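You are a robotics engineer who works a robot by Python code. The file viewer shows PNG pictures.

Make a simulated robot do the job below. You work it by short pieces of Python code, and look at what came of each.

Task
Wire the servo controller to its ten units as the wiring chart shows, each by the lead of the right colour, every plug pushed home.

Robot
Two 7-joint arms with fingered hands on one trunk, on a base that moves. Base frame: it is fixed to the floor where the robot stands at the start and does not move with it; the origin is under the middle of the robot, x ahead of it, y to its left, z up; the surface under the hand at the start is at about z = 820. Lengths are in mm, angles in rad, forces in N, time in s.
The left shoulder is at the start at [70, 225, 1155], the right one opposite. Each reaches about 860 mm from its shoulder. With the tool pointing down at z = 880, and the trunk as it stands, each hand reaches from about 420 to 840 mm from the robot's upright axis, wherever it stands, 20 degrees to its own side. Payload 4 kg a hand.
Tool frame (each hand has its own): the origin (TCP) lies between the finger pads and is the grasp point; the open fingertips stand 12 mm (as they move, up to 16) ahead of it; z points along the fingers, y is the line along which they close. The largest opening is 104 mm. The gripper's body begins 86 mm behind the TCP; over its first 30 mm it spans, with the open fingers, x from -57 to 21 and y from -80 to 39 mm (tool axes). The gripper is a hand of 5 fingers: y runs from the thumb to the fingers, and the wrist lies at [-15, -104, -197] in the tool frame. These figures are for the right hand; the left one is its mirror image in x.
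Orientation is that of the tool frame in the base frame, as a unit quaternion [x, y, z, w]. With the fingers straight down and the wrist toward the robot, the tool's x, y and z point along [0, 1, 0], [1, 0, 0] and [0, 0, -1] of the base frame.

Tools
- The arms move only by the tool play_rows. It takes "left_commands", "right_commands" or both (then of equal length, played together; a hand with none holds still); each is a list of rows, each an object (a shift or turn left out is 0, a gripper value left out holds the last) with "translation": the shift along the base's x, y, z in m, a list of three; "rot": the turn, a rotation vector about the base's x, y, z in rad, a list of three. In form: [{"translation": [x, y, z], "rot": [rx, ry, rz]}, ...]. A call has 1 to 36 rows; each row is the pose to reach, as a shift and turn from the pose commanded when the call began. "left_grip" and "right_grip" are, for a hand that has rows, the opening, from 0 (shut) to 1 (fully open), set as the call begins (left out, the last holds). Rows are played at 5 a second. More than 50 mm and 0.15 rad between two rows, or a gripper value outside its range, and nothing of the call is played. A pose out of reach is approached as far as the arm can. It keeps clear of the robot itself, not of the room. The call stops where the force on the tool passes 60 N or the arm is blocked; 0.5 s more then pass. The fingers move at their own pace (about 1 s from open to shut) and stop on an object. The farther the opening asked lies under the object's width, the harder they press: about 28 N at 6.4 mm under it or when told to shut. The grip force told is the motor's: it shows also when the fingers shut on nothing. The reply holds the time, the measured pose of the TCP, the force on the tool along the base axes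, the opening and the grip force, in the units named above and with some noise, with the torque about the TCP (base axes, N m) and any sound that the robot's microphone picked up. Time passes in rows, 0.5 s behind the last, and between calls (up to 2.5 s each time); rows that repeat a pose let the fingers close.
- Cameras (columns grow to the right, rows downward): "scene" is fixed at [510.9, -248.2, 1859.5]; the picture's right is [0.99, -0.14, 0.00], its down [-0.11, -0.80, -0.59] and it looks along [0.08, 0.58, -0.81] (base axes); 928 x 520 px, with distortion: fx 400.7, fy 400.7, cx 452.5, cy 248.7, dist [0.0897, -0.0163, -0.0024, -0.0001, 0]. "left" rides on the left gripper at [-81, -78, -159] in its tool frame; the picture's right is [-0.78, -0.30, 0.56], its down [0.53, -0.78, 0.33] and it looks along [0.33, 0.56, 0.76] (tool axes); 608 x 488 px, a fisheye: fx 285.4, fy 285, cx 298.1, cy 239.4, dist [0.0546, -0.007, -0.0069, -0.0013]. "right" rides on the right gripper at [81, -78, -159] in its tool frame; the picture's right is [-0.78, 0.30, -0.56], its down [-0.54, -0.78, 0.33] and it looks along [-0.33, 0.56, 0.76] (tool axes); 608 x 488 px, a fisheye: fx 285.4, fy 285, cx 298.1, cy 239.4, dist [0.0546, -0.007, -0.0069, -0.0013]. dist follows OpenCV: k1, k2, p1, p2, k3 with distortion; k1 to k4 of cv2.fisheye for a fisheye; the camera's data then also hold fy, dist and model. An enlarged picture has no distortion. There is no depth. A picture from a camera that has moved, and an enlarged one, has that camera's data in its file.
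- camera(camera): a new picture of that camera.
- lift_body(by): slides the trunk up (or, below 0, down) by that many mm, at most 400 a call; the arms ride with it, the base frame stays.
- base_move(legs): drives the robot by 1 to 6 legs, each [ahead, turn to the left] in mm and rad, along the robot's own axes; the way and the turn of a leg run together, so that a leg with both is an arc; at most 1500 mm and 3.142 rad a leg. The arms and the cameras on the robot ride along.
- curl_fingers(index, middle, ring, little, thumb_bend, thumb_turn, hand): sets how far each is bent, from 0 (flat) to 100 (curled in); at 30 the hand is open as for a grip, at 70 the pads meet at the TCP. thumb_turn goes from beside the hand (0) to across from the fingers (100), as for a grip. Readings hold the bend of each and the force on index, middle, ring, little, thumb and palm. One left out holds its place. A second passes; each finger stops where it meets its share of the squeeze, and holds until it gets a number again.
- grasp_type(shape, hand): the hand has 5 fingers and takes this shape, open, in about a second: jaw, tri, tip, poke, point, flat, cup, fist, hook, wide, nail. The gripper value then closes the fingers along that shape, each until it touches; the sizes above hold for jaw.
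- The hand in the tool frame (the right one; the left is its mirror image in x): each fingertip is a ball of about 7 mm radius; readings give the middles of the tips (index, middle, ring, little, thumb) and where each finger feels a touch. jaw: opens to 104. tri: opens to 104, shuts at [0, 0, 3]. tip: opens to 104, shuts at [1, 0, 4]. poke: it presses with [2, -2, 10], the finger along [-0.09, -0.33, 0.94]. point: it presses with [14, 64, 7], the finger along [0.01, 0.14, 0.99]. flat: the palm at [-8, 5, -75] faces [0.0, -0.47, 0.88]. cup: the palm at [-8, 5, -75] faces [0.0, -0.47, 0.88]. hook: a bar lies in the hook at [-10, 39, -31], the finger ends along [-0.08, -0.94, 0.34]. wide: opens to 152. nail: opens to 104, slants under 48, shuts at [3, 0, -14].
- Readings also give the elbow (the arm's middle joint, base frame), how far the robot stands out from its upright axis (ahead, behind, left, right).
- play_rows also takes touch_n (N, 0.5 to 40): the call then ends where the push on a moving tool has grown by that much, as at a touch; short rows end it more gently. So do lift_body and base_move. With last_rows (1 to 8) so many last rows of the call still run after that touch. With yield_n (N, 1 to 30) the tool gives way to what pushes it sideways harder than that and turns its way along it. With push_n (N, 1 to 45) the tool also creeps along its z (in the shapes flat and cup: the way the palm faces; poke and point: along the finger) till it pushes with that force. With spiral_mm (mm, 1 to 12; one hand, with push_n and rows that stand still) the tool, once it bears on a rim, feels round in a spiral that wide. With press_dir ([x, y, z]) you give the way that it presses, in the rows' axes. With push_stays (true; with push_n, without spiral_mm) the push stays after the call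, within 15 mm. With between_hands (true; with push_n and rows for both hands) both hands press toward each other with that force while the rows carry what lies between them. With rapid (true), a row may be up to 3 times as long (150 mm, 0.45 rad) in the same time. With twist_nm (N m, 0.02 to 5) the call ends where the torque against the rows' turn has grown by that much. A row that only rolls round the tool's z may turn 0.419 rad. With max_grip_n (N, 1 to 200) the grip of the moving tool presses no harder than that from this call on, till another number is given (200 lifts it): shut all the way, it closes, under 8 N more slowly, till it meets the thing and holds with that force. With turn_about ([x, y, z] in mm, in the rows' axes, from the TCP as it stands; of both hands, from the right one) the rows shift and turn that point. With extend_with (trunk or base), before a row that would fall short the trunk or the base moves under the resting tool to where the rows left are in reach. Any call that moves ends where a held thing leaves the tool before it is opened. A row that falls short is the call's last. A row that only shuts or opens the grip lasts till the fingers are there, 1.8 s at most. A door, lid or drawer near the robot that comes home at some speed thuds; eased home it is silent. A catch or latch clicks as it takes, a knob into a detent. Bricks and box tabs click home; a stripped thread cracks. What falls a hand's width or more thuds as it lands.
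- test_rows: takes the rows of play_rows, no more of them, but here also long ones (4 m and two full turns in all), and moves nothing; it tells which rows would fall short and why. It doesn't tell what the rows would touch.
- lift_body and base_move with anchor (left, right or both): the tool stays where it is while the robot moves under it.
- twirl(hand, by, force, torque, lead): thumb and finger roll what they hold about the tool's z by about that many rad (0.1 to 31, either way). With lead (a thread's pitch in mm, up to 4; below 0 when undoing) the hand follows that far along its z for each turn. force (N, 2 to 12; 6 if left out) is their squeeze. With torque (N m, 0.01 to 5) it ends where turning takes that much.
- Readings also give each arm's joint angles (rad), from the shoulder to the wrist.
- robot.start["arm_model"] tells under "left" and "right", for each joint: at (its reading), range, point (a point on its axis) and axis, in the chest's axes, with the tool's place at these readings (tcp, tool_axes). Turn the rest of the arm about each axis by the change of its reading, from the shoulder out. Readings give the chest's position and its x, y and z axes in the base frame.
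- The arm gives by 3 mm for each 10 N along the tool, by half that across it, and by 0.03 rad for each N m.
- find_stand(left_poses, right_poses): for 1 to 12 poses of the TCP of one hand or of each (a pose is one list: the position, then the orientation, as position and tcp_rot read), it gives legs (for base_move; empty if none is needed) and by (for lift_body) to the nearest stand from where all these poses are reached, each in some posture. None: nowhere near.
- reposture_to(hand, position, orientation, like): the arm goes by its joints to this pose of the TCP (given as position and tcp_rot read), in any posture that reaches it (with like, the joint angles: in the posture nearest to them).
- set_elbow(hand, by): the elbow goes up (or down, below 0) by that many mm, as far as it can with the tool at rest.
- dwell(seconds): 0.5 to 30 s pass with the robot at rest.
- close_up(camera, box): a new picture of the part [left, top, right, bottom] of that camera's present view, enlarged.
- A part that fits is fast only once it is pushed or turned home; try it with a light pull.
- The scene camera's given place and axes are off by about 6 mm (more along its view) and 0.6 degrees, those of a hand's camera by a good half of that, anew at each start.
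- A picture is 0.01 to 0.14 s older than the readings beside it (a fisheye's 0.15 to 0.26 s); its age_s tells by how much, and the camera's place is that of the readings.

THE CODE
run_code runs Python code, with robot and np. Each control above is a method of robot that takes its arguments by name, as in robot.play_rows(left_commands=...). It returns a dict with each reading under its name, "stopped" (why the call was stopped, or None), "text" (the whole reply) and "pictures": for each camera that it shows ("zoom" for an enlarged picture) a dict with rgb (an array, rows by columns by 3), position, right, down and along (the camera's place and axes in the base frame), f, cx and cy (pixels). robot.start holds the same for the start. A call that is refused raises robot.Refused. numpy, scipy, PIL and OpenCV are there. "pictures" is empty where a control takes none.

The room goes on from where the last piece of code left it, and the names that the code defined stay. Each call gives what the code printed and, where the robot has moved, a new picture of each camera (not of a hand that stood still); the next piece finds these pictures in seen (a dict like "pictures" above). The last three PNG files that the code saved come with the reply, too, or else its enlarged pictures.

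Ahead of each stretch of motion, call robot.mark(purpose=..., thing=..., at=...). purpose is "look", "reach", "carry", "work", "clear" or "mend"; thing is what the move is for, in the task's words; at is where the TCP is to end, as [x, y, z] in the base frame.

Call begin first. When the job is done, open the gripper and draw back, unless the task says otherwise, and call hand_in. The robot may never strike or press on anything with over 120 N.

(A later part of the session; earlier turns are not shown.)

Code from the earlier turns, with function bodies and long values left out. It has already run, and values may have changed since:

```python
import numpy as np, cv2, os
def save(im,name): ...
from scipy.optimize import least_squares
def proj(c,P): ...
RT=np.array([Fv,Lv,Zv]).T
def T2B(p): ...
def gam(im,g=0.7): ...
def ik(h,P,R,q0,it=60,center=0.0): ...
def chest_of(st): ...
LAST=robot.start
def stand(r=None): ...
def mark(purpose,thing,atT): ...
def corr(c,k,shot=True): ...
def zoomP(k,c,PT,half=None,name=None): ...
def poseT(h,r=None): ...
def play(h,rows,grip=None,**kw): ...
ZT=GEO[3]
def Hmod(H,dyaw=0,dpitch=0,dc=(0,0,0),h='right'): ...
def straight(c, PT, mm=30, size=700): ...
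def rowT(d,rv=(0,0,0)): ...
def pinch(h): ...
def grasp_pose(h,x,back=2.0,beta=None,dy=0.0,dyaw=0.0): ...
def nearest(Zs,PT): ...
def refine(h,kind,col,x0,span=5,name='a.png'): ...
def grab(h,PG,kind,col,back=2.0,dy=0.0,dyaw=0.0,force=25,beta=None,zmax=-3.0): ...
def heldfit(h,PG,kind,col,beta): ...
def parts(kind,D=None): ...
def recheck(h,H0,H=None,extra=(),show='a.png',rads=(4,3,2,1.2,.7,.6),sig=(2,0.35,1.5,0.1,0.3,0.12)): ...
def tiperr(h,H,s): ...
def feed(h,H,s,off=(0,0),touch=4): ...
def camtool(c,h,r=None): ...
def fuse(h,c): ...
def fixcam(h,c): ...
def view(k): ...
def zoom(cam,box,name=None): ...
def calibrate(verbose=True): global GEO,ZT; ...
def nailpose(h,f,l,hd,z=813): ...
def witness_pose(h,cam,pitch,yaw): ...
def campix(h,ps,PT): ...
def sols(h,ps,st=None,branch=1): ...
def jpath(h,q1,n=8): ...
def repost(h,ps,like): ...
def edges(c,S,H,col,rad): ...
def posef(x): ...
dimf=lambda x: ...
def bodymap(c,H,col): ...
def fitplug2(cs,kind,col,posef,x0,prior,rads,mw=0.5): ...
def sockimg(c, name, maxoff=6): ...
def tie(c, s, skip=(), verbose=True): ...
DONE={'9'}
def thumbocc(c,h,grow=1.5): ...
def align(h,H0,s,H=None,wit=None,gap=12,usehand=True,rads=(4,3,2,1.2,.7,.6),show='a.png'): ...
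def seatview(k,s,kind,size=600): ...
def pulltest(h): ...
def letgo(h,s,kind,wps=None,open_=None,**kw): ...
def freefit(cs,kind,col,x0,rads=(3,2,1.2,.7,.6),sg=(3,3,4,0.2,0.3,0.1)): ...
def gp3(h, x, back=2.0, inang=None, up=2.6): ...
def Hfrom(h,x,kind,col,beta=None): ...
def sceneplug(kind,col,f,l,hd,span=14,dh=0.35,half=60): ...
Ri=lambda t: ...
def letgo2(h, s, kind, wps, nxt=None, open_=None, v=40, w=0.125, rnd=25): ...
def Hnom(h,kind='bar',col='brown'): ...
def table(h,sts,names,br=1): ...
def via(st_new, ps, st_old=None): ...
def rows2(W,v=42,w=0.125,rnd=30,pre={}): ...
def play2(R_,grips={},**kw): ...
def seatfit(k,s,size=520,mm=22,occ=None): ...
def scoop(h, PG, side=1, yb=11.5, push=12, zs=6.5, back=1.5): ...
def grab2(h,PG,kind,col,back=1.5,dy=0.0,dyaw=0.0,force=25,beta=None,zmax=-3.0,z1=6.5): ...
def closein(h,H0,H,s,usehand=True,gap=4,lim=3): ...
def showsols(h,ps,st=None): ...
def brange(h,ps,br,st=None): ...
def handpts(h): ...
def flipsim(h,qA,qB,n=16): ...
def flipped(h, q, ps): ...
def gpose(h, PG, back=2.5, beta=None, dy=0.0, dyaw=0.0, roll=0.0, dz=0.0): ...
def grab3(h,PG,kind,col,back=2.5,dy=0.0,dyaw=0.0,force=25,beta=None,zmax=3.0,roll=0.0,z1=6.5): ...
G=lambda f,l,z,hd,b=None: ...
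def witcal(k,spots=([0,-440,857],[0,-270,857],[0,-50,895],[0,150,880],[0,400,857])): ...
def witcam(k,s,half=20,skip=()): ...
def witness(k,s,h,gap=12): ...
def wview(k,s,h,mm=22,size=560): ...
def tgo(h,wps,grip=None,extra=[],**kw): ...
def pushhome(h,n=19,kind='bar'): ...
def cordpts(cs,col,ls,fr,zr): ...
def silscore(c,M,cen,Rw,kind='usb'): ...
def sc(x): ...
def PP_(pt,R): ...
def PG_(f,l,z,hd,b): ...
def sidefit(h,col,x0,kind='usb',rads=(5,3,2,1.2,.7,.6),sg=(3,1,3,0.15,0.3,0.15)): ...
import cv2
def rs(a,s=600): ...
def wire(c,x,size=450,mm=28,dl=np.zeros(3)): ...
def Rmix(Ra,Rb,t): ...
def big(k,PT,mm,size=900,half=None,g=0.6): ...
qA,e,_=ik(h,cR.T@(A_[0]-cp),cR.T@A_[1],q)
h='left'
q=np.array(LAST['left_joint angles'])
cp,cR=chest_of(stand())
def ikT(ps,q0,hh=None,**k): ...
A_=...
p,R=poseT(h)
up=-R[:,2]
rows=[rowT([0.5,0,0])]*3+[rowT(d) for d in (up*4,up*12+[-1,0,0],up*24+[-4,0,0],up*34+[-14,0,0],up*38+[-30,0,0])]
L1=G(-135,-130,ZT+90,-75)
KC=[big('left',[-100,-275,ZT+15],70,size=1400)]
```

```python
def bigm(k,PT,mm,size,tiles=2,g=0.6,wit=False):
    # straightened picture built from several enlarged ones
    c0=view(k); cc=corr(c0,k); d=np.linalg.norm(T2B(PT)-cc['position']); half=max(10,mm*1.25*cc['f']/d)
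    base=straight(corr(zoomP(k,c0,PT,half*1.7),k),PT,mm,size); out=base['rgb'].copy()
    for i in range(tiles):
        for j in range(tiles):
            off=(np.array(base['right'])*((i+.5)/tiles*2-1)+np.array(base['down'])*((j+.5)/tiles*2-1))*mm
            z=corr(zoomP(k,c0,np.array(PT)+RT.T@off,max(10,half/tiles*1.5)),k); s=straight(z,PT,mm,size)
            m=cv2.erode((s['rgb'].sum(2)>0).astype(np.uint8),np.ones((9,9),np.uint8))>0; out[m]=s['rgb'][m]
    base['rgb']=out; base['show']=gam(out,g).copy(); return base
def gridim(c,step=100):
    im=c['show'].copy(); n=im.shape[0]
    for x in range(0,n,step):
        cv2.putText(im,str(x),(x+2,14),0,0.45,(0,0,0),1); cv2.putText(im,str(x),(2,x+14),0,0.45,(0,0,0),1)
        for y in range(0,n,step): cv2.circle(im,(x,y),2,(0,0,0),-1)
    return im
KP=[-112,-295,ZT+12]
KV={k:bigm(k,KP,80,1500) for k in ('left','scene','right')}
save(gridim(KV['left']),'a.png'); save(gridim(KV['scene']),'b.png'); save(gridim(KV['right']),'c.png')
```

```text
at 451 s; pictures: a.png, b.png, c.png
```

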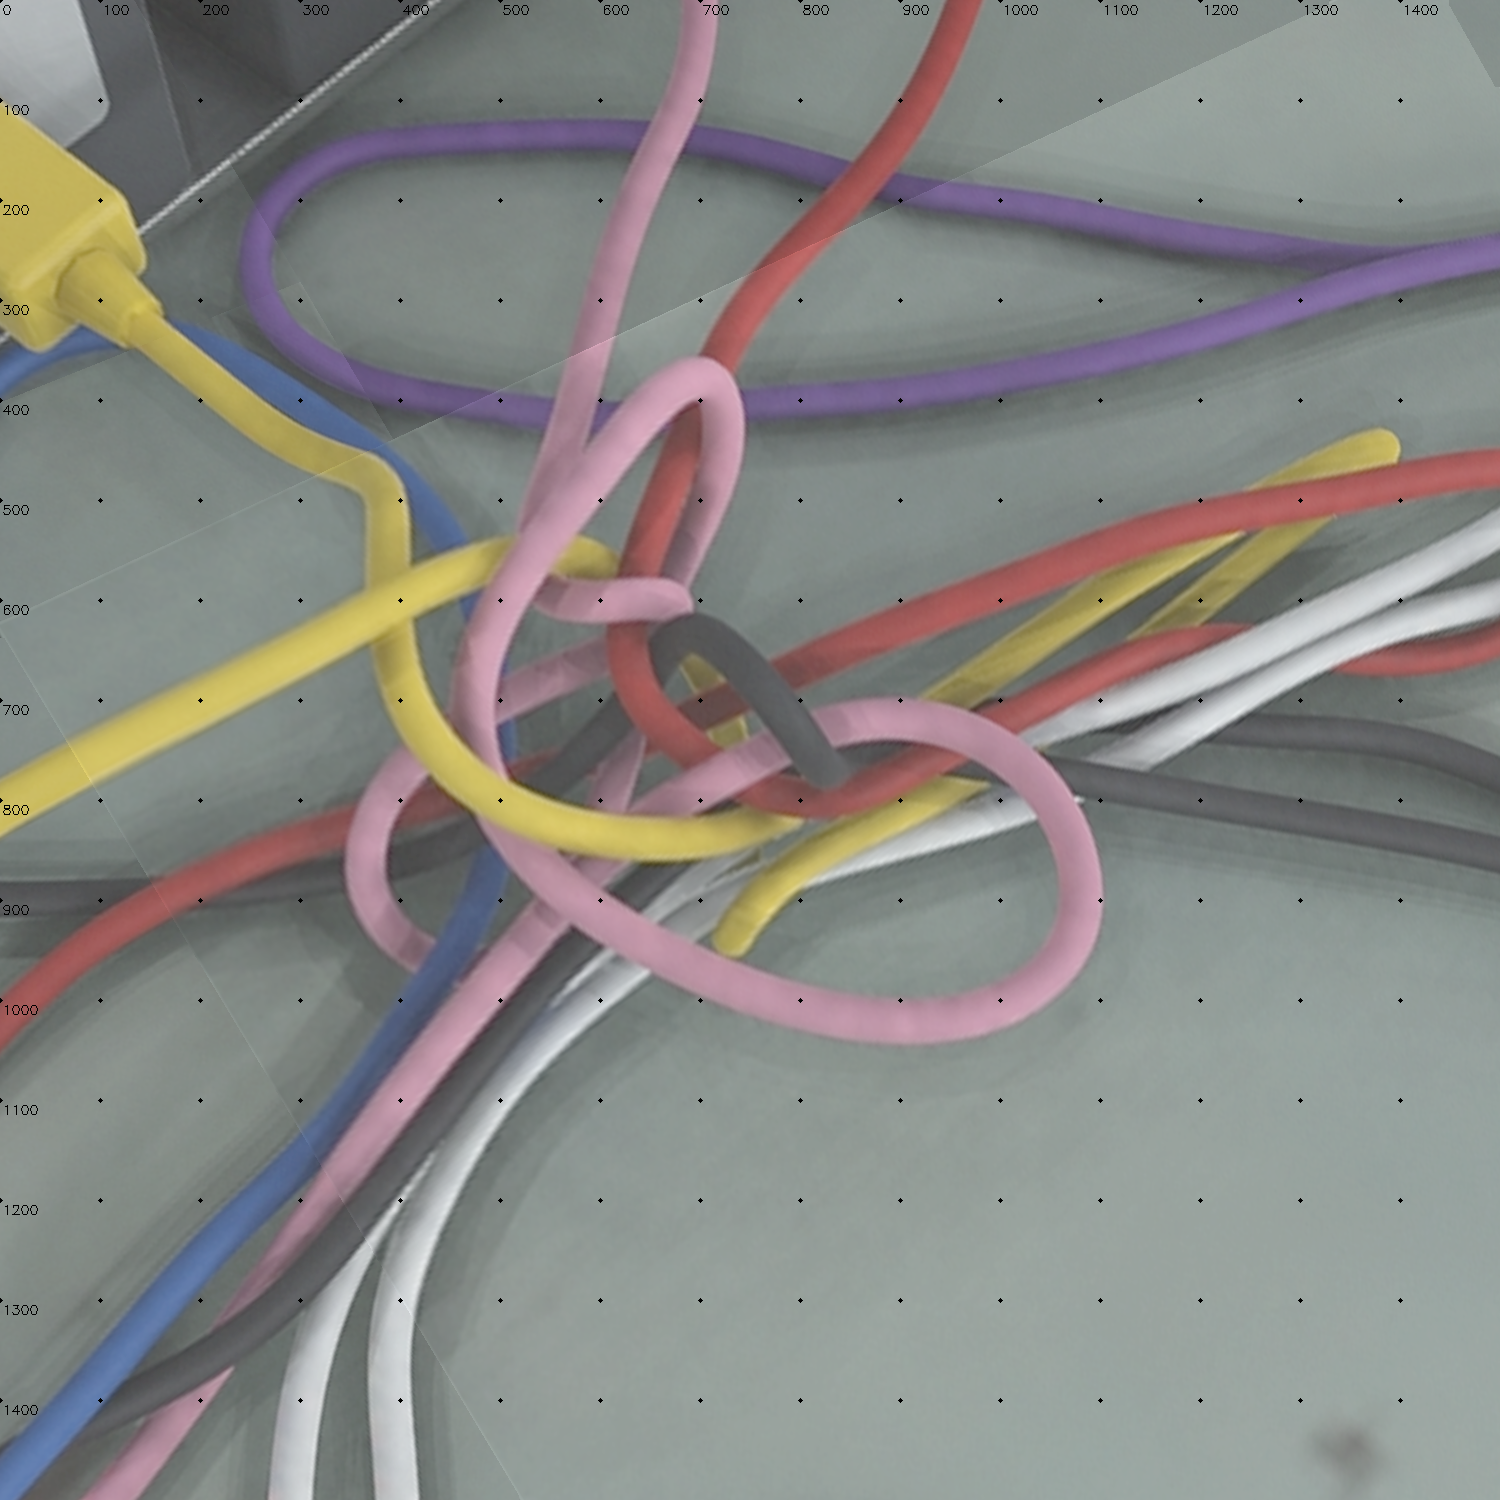

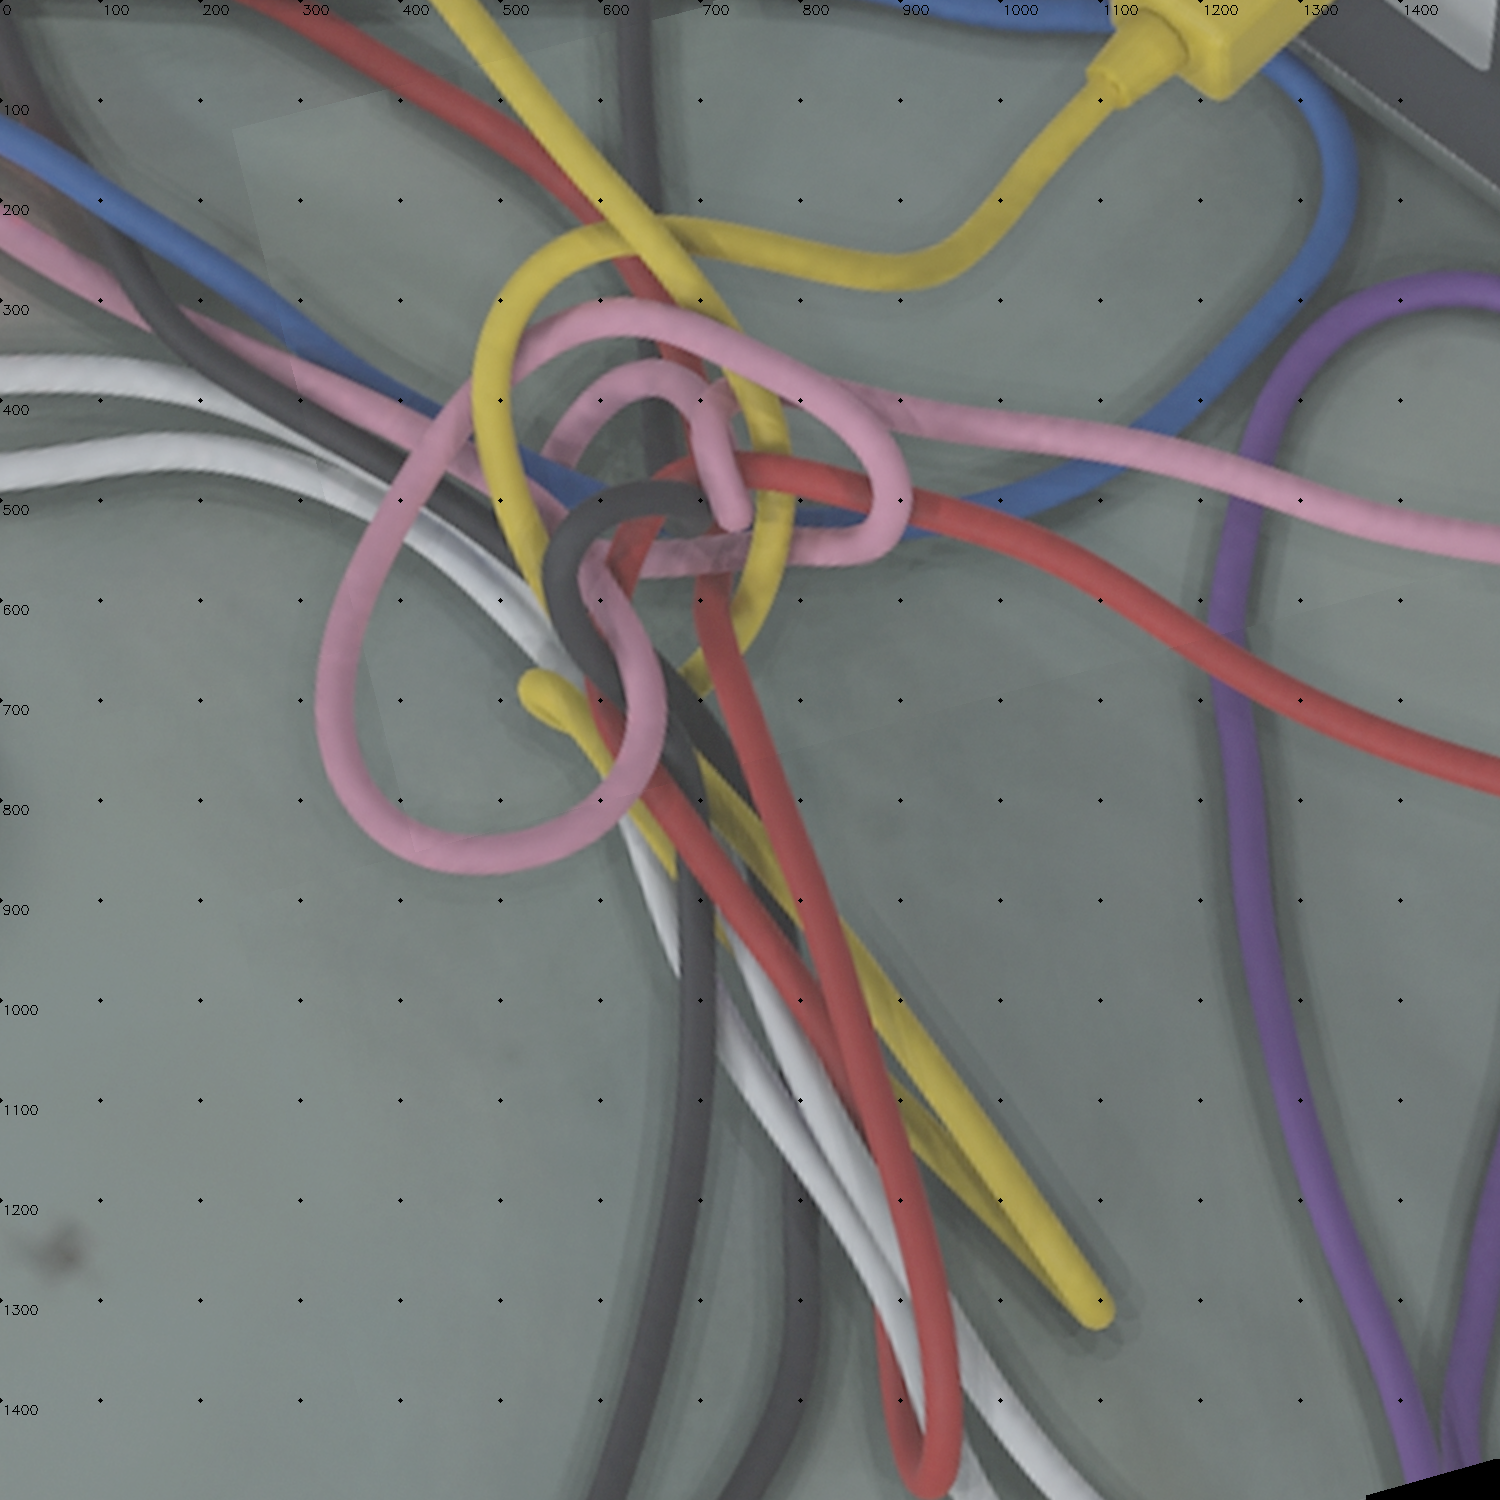

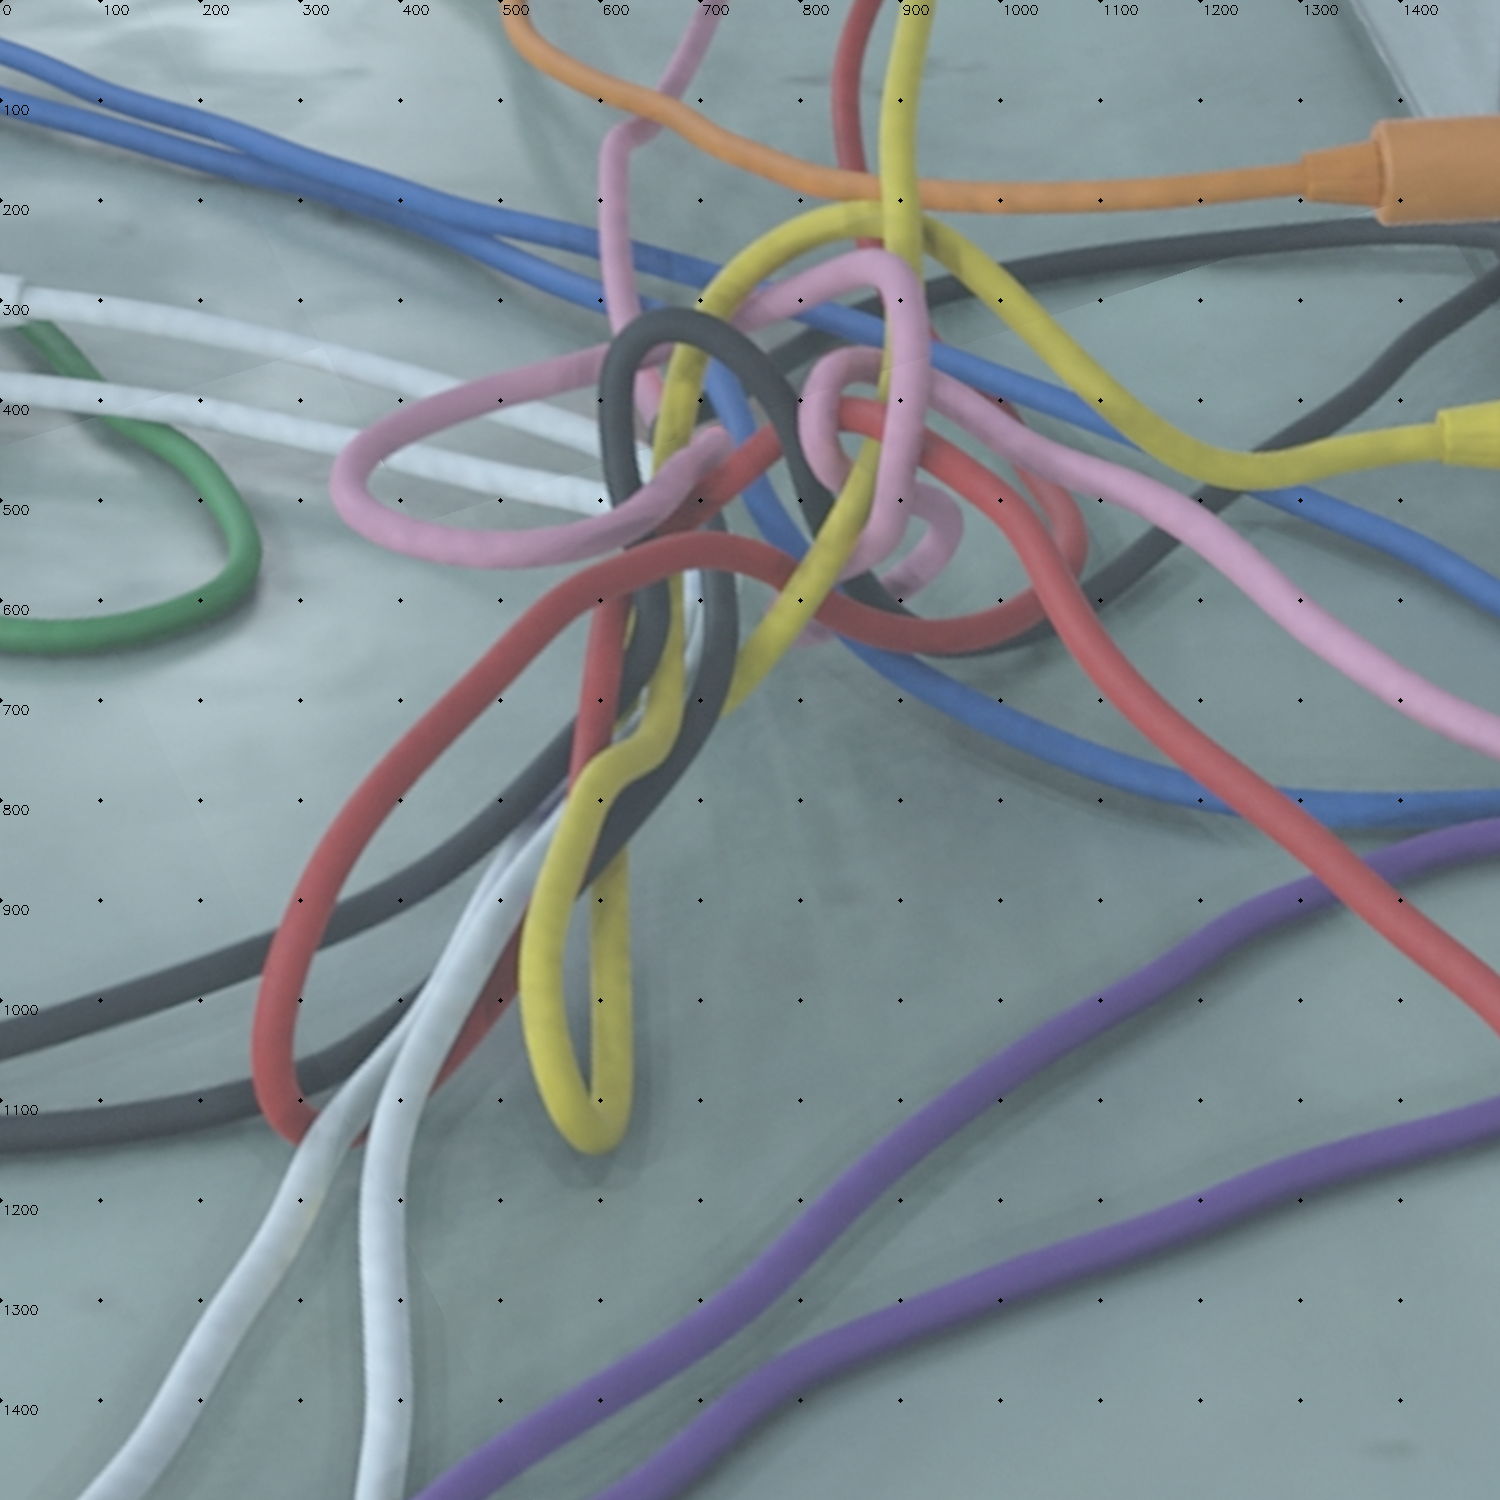

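```python
TR={'left':{
'pink':[(105,1500),(200,1370),(290,1240),(370,1130),(470,1000),(560,905),(620,850),(690,790),(780,745),(860,722),(930,720),(1010,755),(1065,825),(1080,900),(1055,970),(990,1012),(900,1020),(780,995),(660,945),(570,885),(510,820),(478,740),(480,660),(510,570),(560,500),(630,420),(695,375),(725,405),(715,480),(688,560),(660,650),(635,740),(608,800),(550,900),(490,965),(440,970),(390,930),(365,860),(385,790),(440,740),(510,700),(600,660),(655,635),(680,605),(640,597),(580,600),(540,580),(535,520),(565,420),(595,310),(630,200),(680,100),(700,0)],
'red':[(0,1030),(80,945),(200,875),(330,830),(450,795),(560,760),(700,710),(800,668),(950,605),(1100,545),(1250,505),(1400,478),(1500,465),(1580,480),(1610,540),(1570,610),(1500,640),(1420,660),(1340,655),(1230,640),(1150,655),(1020,710),(930,760),(830,797),(750,785),(680,745),(635,690),(625,620),(645,540),(680,440),(725,345),(790,255),(870,170),(930,80),(965,0)],
'yellow':[(0,808),(130,740),(280,662),(400,600),(480,562),(550,552),(610,565),(670,630),(710,700),(735,745),(745,830),(735,900),(728,940),(760,900),(830,850),(920,805),(990,775),(1080,710),(1160,620),(1250,555),(1330,495),(1385,448),(1340,455),(1230,525),(1100,600),(950,690),(860,770),(790,820),(680,842),(570,825),(470,770),(405,690),(388,600),(388,500),(365,465),(290,435),(210,375),(150,325)],
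'ka':[(0,900),(150,895),(300,880),(420,850),(500,805),(580,745),(650,680),(675,640),(705,635),(760,680),(810,745),(840,775),(900,765),(980,760),(1080,780),(1250,810),(1500,855)],
'kb':[(0,1460),(110,1405),(220,1350),(310,1265),(400,1160),(500,1030),(570,945),(640,875),(740,800),(830,750),(950,720),(1060,715),(1150,725),(1250,728),(1400,745),(1500,775)],
'w1':[(290,1500),(305,1380),(345,1280),(420,1160),(540,1010),(620,930),(720,860),(850,810),(1040,735),(1150,690),(1300,620),(1420,565),(1500,520)],
'w2':[(397,1500),(390,1370),(405,1260),(460,1140),(540,1040),(640,965),(800,880),(900,845),(1030,805),(1130,755),(1250,690),(1370,630),(1500,595)],
'blue':[(0,1490),(100,1380),(200,1255),(310,1140),(400,1020),(460,930),(490,860),(500,760),(490,650),(470,580),(420,490),(350,425),(260,365),(170,330)]},
'scene':{
'pink':[(0,225),(130,295),(280,370),(420,440),(530,500),(580,550),(610,600),(645,680),(640,760),(590,825),(490,853),(400,835),(345,770),(335,680),(360,580),(410,480),(470,400),(540,342),(620,315),(700,335),(800,385),(870,435),(893,495),(870,540),(800,548),(700,553),(630,555),(570,530),(545,490),(560,440),(600,395),(650,378),(700,400),(725,470),(738,515),(728,480),(712,420),(735,395),(800,395),(900,415),(1100,445),(1300,497),(1500,543)],
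'red':[(260,0),(400,72),(520,145),(600,220),(660,310),(695,400),(708,500),(712,600),(740,700),(790,840),(840,1000),(890,1150),(930,1300),(942,1400),(925,1478),(898,1400),(885,1300),(860,1150),(820,1020),(740,900),(660,790),(605,700),(610,620),(635,540),(670,485),(730,468),(830,485),(950,515),(1080,575),(1200,655),(1350,730),(1500,775)],
'yellow':[(450,0),(540,115),(630,220),(720,330),(765,420),(775,510),(752,610),(700,675),(620,690),(560,690),(535,688),(570,720),(620,790),(670,860),(730,935),(810,1020),(900,1115),(1000,1215),(1070,1290),(1098,1312),(1040,1220),(950,1090),(850,950),(750,830),(690,760),(600,660),(545,570),(505,470),(492,380),(520,290),(590,243),(680,233),(800,258),(900,272),(970,240),(1040,160),(1100,90)],
'ka':[(633,0),(638,150),(650,300),(660,420),(690,490),(705,510),(650,498),(590,520),(562,575),(585,640),(640,720),(690,790),(698,900),(698,1100),(665,1300),(605,1500)],
'kb':[(0,20),(50,130),(130,270),(200,360),(300,425),(430,490),(520,555),(600,620),(680,700),(740,790),(780,930),(795,1050),(800,1200),(800,1350),(770,1450),(740,1500)],
'w1':[(0,372),(120,375),(230,405),(330,460),(440,520),(560,610),(650,720),(720,890),(780,1020),(860,1170),(950,1330),(1070,1500)],
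'w2':[(0,470),(170,450),(300,475),(430,545),(540,645),(610,770),(660,910),(740,1060),(840,1210),(910,1380),(970,1490)],
'blue':[(0,135),(150,230),(300,335),(420,410),(570,485),(700,515),(850,520),(1000,508),(1130,450),(1250,335),(1330,230),(1335,140),(1280,70)]},
'right':{
'pink':[(710,0),(670,95),(618,140),(615,250),(630,330),(655,410),(690,440),(715,445),(670,490),(600,532),(500,550),(400,535),(350,485),(385,430),(480,385),(600,360),(700,330),(790,295),(870,268),(905,310),(908,420),(885,530),(845,570),(800,600),(790,620),(815,632),(870,605),(925,570),(945,530),(915,500),(850,480),(820,440),(825,385),(865,360),(940,390),(1050,455),(1180,515),(1300,615),(1400,690),(1500,745)],
'red':[(870,0),(845,90),(865,230),(940,340),(1020,440),(1068,520),(1050,590),(980,632),(910,635),(830,600),(760,560),(690,552),(600,580),(500,670),(400,780),(310,900),(272,1020),(285,1110),(335,1140),(420,1080),(500,980),(560,860),(595,720),(612,620),(660,540),(720,485),(780,440),(850,412),(930,445),(1010,510),(1060,600),(1130,700),(1250,800),(1400,925),(1500,1010)],
'yellow':[(920,0),(898,130),(903,250),(890,400),(860,500),(800,590),(740,685),(690,715),(630,700),(620,660),(625,640),(615,720),(610,850),(612,1000),(615,1090),(595,1135),(555,1070),(538,970),(560,870),(600,775),(655,735),(672,620),(672,480),(690,370),(730,280),(800,230),(870,215),(950,250),(1050,345),(1140,430),(1230,470),(1330,455),(1440,435)],
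'ka':[(1500,270),(1400,360),(1300,440),(1180,525),(1080,600),(1010,635),(940,635),(870,590),(820,510),(790,420),(740,350),(680,325),(630,355),(617,430),(630,520),(652,600),(630,690),(560,770),(460,855),(350,915),(200,970),(0,1040)],
'kb':[(1500,235),(1300,230),(1100,255),(930,295),(800,345),(710,400),(700,450),(715,540),(720,640),(690,730),(620,820),(540,910),(430,985),(300,1070),(150,1120),(0,1135)],
'w1':[(20,295),(200,320),(400,380),(600,440),(680,520),(692,600),(660,700),(570,810),(490,920),(420,1050),(385,1180),(383,1350),(380,1500)],
'w2':[(0,385),(200,415),(400,460),(600,498),(650,560),(650,650),(600,740),(520,840),(440,980),(330,1140),(230,1320),(110,1500)],
'blue':[(0,100),(250,170),(450,230),(620,295),(710,370),(750,470),(810,570),(890,665),(1030,740),(1200,795),(1400,808),(1500,803)]}}
from scipy.interpolate import splprep,splev
from scipy.spatial import cKDTree
def dens(P,step):
    P=np.array(P,float); u=np.r_[0,np.cumsum(np.linalg.norm(np.diff(P,axis=0),axis=1)**.5)]; tck,_=splprep(P.T,u=u,s=0,k=min(3,len(P)-1)); Q=np.array(splev(np.linspace(0,u[-1],3000),tck)).T
    s=np.r_[0,np.cumsum(np.linalg.norm(np.diff(Q,axis=0),axis=1))]; t=np.linspace(0,s[-1],int(s[-1]/step)+2); return np.array([np.interp(t,s,Q[:,j]) for j in range(Q.shape[1])]).T
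def raysT(c,uv):
    d=((uv[:,0:1]-c['cx'])*np.array(c['right'])+(uv[:,1:2]-c['cy'])*np.array(c['down']))/c['f']+np.array(c['along']); d=d@RT; return d/np.linalg.norm(d,axis=1,keepdims=True)
B2T_=lambda P:(np.array(P)-T2B([0,0,0]))@RT
OFF={k:np.zeros(2) for k in KV}
def recon(n):
    cL,cS,cRr=KV['left'],KV['scene'],KV['right']; a=dens(TR['left'][n],10); dl=raysT(cL,a); o=B2T_(cL['position'])
    zs=np.arange(0,75,0.5)+ZT; t=(zs[None,:]-o[2])/dl[:,2:3]; P=o+dl[:,None,:]*t[...,None]; cost=0
    for k in ('scene','right'):
        uv=proj(KV[k],T2B(P.reshape(-1,3)))+OFF[k]; d,_=cKDTree(dens(TR[k][n],3)).query(uv); out=(uv.min(1)<0)|(uv.max(1)>1500); d[out]=np.minimum(d[out],15); cost=cost+np.minimum(d,60).reshape(P.shape[:2])**2/100
    D=cost[0].copy(); bp=[]; J=np.arange(len(zs)); pen=((J[:,None]-J[None,:])*0.5)**2*0.6
    for i in range(1,len(a)):
        M=D[None,:]+pen; b=M.argmin(1); D=M[J,b]+cost[i]; bp.append(b)
    j=D.argmin(); path=[j]
    for b in bp[::-1]: j=b[j]; path.append(j)
    path=path[::-1]; return P[np.arange(len(a)),path]
for it in range(3):
    C3={n:recon(n) for n in TR['left']}
    for k in ('scene','right'):
        def er(x): 
            o=[]
            for n in C3:
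                uv=proj(KV[k],T2B(C3[n]))+x; m=(uv.min(1)>20)&(uv.max(1)<1480); d=cKDTree(dens(TR[k][n],1)).query(uv)[0]; o.append(d*m)
            return np.concatenate(o)
        s=least_squares(er,OFF[k],loss='cauchy',f_scale=8,diff_step=None,x_scale=5); OFF[k]=s.x; print(k,s.x.round(1),np.median(er(s.x)).round(1),np.percentile(er(s.x),95).round(1))
CC={'pink':(255,150,200),'red':(230,40,40),'yellow':(240,220,0),'ka':(0,0,0),'kb':(70,70,70),'w1':(255,255,255),'w2':(220,220,255),'blue':(40,90,255)}
ims=[]
for k in ('scene','right'):
    im=KV[k]['show'].copy()
    for n in C3: cv2.polylines(im,[(proj(KV[k],T2B(C3[n]))+OFF[k]).astype(np.int32)],False,(0,255,255) if n in('ka','kb') else (0,120,0),2,cv2.LINE_AA)
    ims.append(rs(im,950))
save(np.hstack(ims),'a.png')
```

```text
scene [  2.4 -11.4] 6.1 19.7
right [-0.8  1.4] 3.2 23.5
scene [  2.4 -14.4] 5.4 17.6
right [0.7 1.2] 2.5 22.3
scene [  2.4 -15.5] 5.1 17.3
right [2.6 0.6] 2.5 20.7
at 451 s; pictures: a.png
```

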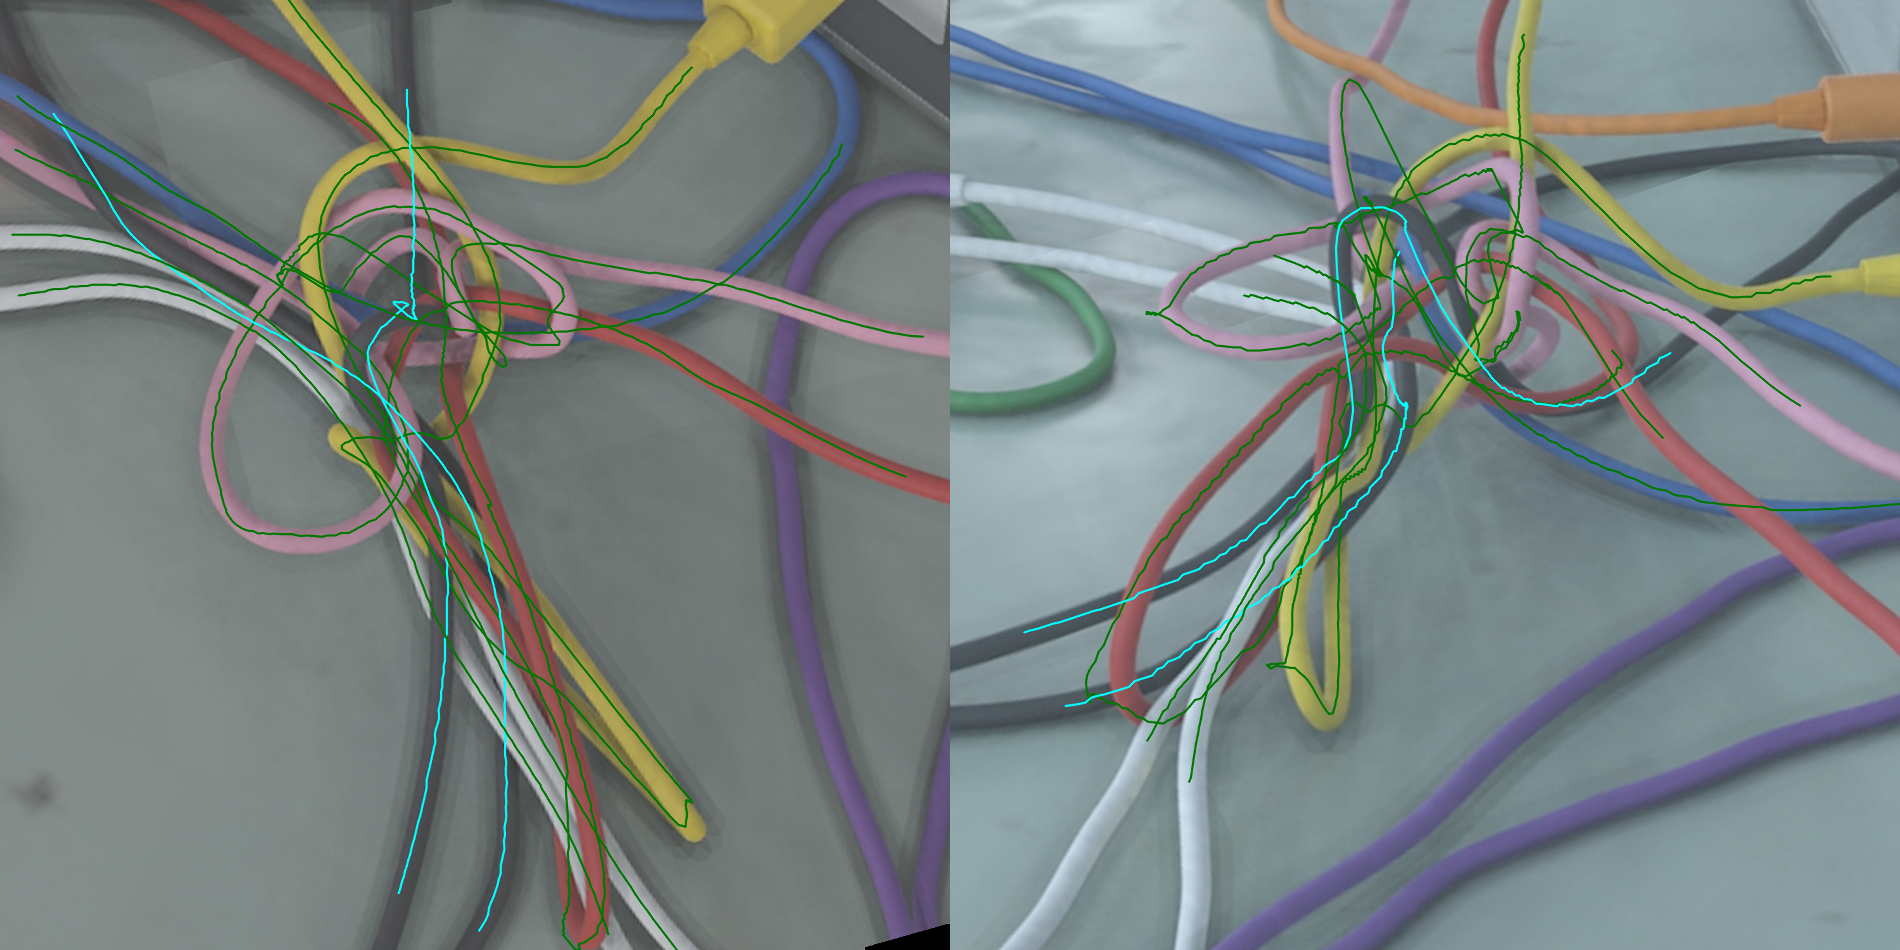

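```python
from scipy.sparse import lil_matrix
VN=['left','scene','right']; CO={k:B2T_(KV[k]['position']) for k in VN}; CRm={k:np.array([KV[k]['right'],KV[k]['down'],KV[k]['along']])@RT for k in VN}
DC={k:np.zeros(3) for k in VN}
def prj(k,P,dc=None):
    v=(P-CO[k]-(DC[k] if dc is None else dc))@CRm[k].T; return v[...,:2]/v[...,2:]*KV[k]['f']+[KV[k]['cx'],KV[k]['cy']]
def dtw(C,open_=True):
    n,m=C.shape; D=np.full((n,m),1e18); bp=np.zeros((n,m),int); D[0]=C[0]; K=6
    for i in range(1,n):
        M=np.stack([np.r_[np.full(s,1e18),D[i-1,:m-s]]+0.3*(s-1)**2*(s>1) for s in range(K)]); b=M.argmin(0); D[i]=M.min(0)+C[i]; bp[i]=b
    j=D[-1].argmin(); out=[j]
    for i in range(n-1,0,-1): j-=bp[i,j]; out.append(j)
    return np.array(out[::-1])
def ext(P,L=900):
    a=P[0]+(P[0]-P[3])/np.linalg.norm(P[0]-P[3])*np.arange(L,0,-8)[:,None]; b=P[-1]+(P[-1]-P[-4])/np.linalg.norm(P[-1]-P[-4])*np.arange(8,L,8)[:,None]; return np.vstack([a,P,b])
PD={k:{n:dens(TR[k][n],8) for n in TR[k]} for k in VN}
def tri2(n):
    a=PD['left'][n]; b=ext(PD['right'][n]); d1=raysT(KV['left'],a)[:,None]; d2=raysT(KV['right'],b)[None]; o1=CO['left']+DC['left']; o2=CO['right']+DC['right']; w=o2-o1
    c=(d1*d2).sum(-1); t1=((d1@w)-c*(d2@w))/(1-c*c); t2=(c*(d1@w)-(d2@w))/(1-c*c); P1=o1+d1*t1[...,None]; P2=o2+d2*t2[...,None]; P=(P1+P2)/2
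    e=np.linalg.norm(P1-P2,axis=-1); ds=cKDTree(ext(PD['scene'][n])).query(prj('scene',P).reshape(-1,2))[0].reshape(e.shape)/9
    return P[np.arange(len(a)),dtw(np.minimum(e,8)**2+np.minimum(ds,8)**2+np.clip(ZT-P[...,2],0,8)**2)]
def resamp(P,step):
    s=np.r_[0,np.cumsum(np.linalg.norm(np.diff(P,axis=0),axis=1))]; t=np.linspace(0,s[-1],int(round(s[-1]/step))+1); return np.array([np.interp(t,s,P[:,j]) for j in range(3)]).T
from scipy.ndimage import gaussian_filter1d
def match(k,n,P):
    Q=ext(PD[k][n]); uv=prj(k,P); j=dtw(np.minimum(np.linalg.norm(uv[:,None]-Q[None],axis=-1)/9,10)**2*3); T_=np.gradient(Q,axis=0); T_/=np.linalg.norm(T_,axis=1,keepdims=True); ne=(len(Q)-len(PD[k][n]))//2
    return Q[j],T_[j],np.where((j>=ne)&(j<len(Q)-ne),1,0.05)
for it in range(3):
    C3={n:resamp(gaussian_filter1d(tri2(n),1.5,axis=0,mode='nearest'),1.2) for n in TR['left']}
    for sub in range(6):
        # per-point least squares with smoothness, then the cameras
        import scipy.sparse as sp, scipy.sparse.linalg as spl
        blocks=[];rhs=[];names=list(C3); N=[len(C3[n]) for n in names]; st=np.r_[0,np.cumsum(N)]*3; rows_=[];cols_=[];vals=[];bb=[];r0=0
        def add(I,V,b):
            global r0
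            m=len(b); rows_.append(np.repeat(np.arange(r0,r0+m),I.shape[1])); cols_.append(I.ravel()); vals.append(V.ravel()); bb.append(b); r0+=m
        errs=[]
        for a,n in enumerate(names):
            P=C3[n]; idx=st[a]+np.arange(len(P)*3).reshape(-1,3)
            for ki,k in enumerate(VN):
                q_,t_,w_=match(k,n,P); uv=prj(k,P); J=np.stack([(prj(k,P+e*.01)-uv)/.01 for e in np.eye(3)],-1)
                for dv,ww in ((np.c_[-t_[:,1],t_[:,0]],1),(t_,0.15)):
                    e=((q_-uv)*dv).sum(1)/9; g=np.einsum('ni,nij->nj',dv,J)/9; W=w_*ww/np.sqrt(1+(e/0.8)**2)
                    add(np.c_[idx,np.tile(st[-1]+ki*3+np.arange(3),(len(P),1))],np.c_[g,-g]*W[:,None],e*W)
                    if ww==1: errs.append(np.abs(e[w_>.5]))
            for j in range(3):
                I=np.stack([idx[:-2,j],idx[1:-1,j],idx[2:,j]],1); add(I,np.tile([1,-2,1.],(len(I),1))*2.0,-(P[:-2,j]-2*P[1:-1,j]+P[2:,j])*2.0); add(idx[:,j:j+1],np.full((len(P),1),0.1),np.zeros(len(P)))
        for ki,k in enumerate(VN): add((st[-1]+ki*3+np.arange(3))[:,None],np.full((3,1),[0.1,1.,0.3][ki]),-DC[k]*[0.1,1.,0.3][ki])
        A=sp.csr_matrix((np.concatenate(vals),(np.concatenate(rows_),np.concatenate(cols_))),shape=(r0,st[-1]+9)); x=spl.spsolve((A.T@A).tocsc(),A.T@np.concatenate(bb))
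        for a,n in enumerate(names): C3[n]=resamp(C3[n]+x[st[a]:st[a+1]].reshape(-1,3),1.2)
        for ki,k in enumerate(VN): DC[k]=DC[k]+x[st[-1]+ki*3:][:3]
    e=np.concatenate(errs); print(np.median(e).round(2),np.percentile(e,95).round(2),{k:DC[k].round(1) for k in VN})
def render(curves,k=None,cam=None,size=950,rad=1.8,cols=None):
    im=np.full((size,size,3),(120,135,128),np.uint8); L=[]
    for n,P in curves.items():
        Q=resamp(P,0.4)
        if k: uv=prj(k,Q)*size/1500; d=(Q-CO[k])@CRm[k][2]; r=rad*KV[k]['f']/d*size/1500
        else: ctr,Rv,mm=cam; v=(Q-ctr)@Rv.T; uv=v[:,:2]/mm*size/2+size/2; d=v[:,2]; r=np.full(len(Q),rad/mm*size/2)
        L+=[(d[i]+1.5,uv[i],r[i]+1.5,(0,0,0) if n[0]!='k' else (200,200,200)) for i in range(len(Q))]+[(d[i],uv[i],r[i],(cols or CC)[n]) for i in range(len(Q))]
    for d,uv,r,c in sorted(L,key=lambda t:-t[0]): cv2.circle(im,tuple((uv*4).astype(int)),int(r*4),c,-1,cv2.LINE_8,2)
    return im
save(np.vstack([np.hstack([render(C3,k,size=640) for k in VN]),np.hstack([rs(KV[k]['show'],640) for k in VN])]),'a.png')
for n in C3: print(n,len(C3[n])*1.2,(C3[n][:,2].min()-ZT).round(1))
for i,a in enumerate(C3):
    for b in list(C3)[i+1:]:
        d,j=cKDTree(C3[b]).query(C3[a]); m=d.argmin()
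        if d[m]<2.8: print(a,b,d[m].round(1),(C3[a][m]-[0,0,ZT]).round())
```

```text
0.17 1.19 {'left': array([ 2.2, -0. , -2. ]), 'scene': array([-0.6, -0.7, -0.6]), 'right': array([-1.3, -0.3,  0.1])}
0.16 0.76 {'left': array([ 2.5,  0.6, -1.1]), 'scene': array([-0.4, -0.5, -0.5]), 'right': array([-1.8, -0.9,  0.4])}
0.16 0.74 {'left': array([ 2.6,  0.9, -0.7]), 'scene': array([-0.3, -0.4, -0.3]), 'right': array([-1.7, -0.5,  0.3])}
pink 495.59999999999997 6.9
red 423.59999999999997 3.6
yellow 439.2 2.4
ka 219.6 3.0
kb 199.2 -1.5
w1 176.4 11.0
w2 175.2 8.6
blue 174.0 3.6
pink red 1.5 [-104. -282.   26.]
red ka 2.4 [-126. -288.   29.]
yellow w1 2.7 [-129. -299.   15.]
yellow w2 0.6 [-126. -288.   15.]
ka w2 2.5 [-140. -313.   15.]
kb w1 2.7 [-113. -246.   14.]
kb blue 2.5 [-110. -199.   12.]
w1 w2 2.8 [-116. -240.   12.]
at 451 s; pictures: a.png
```

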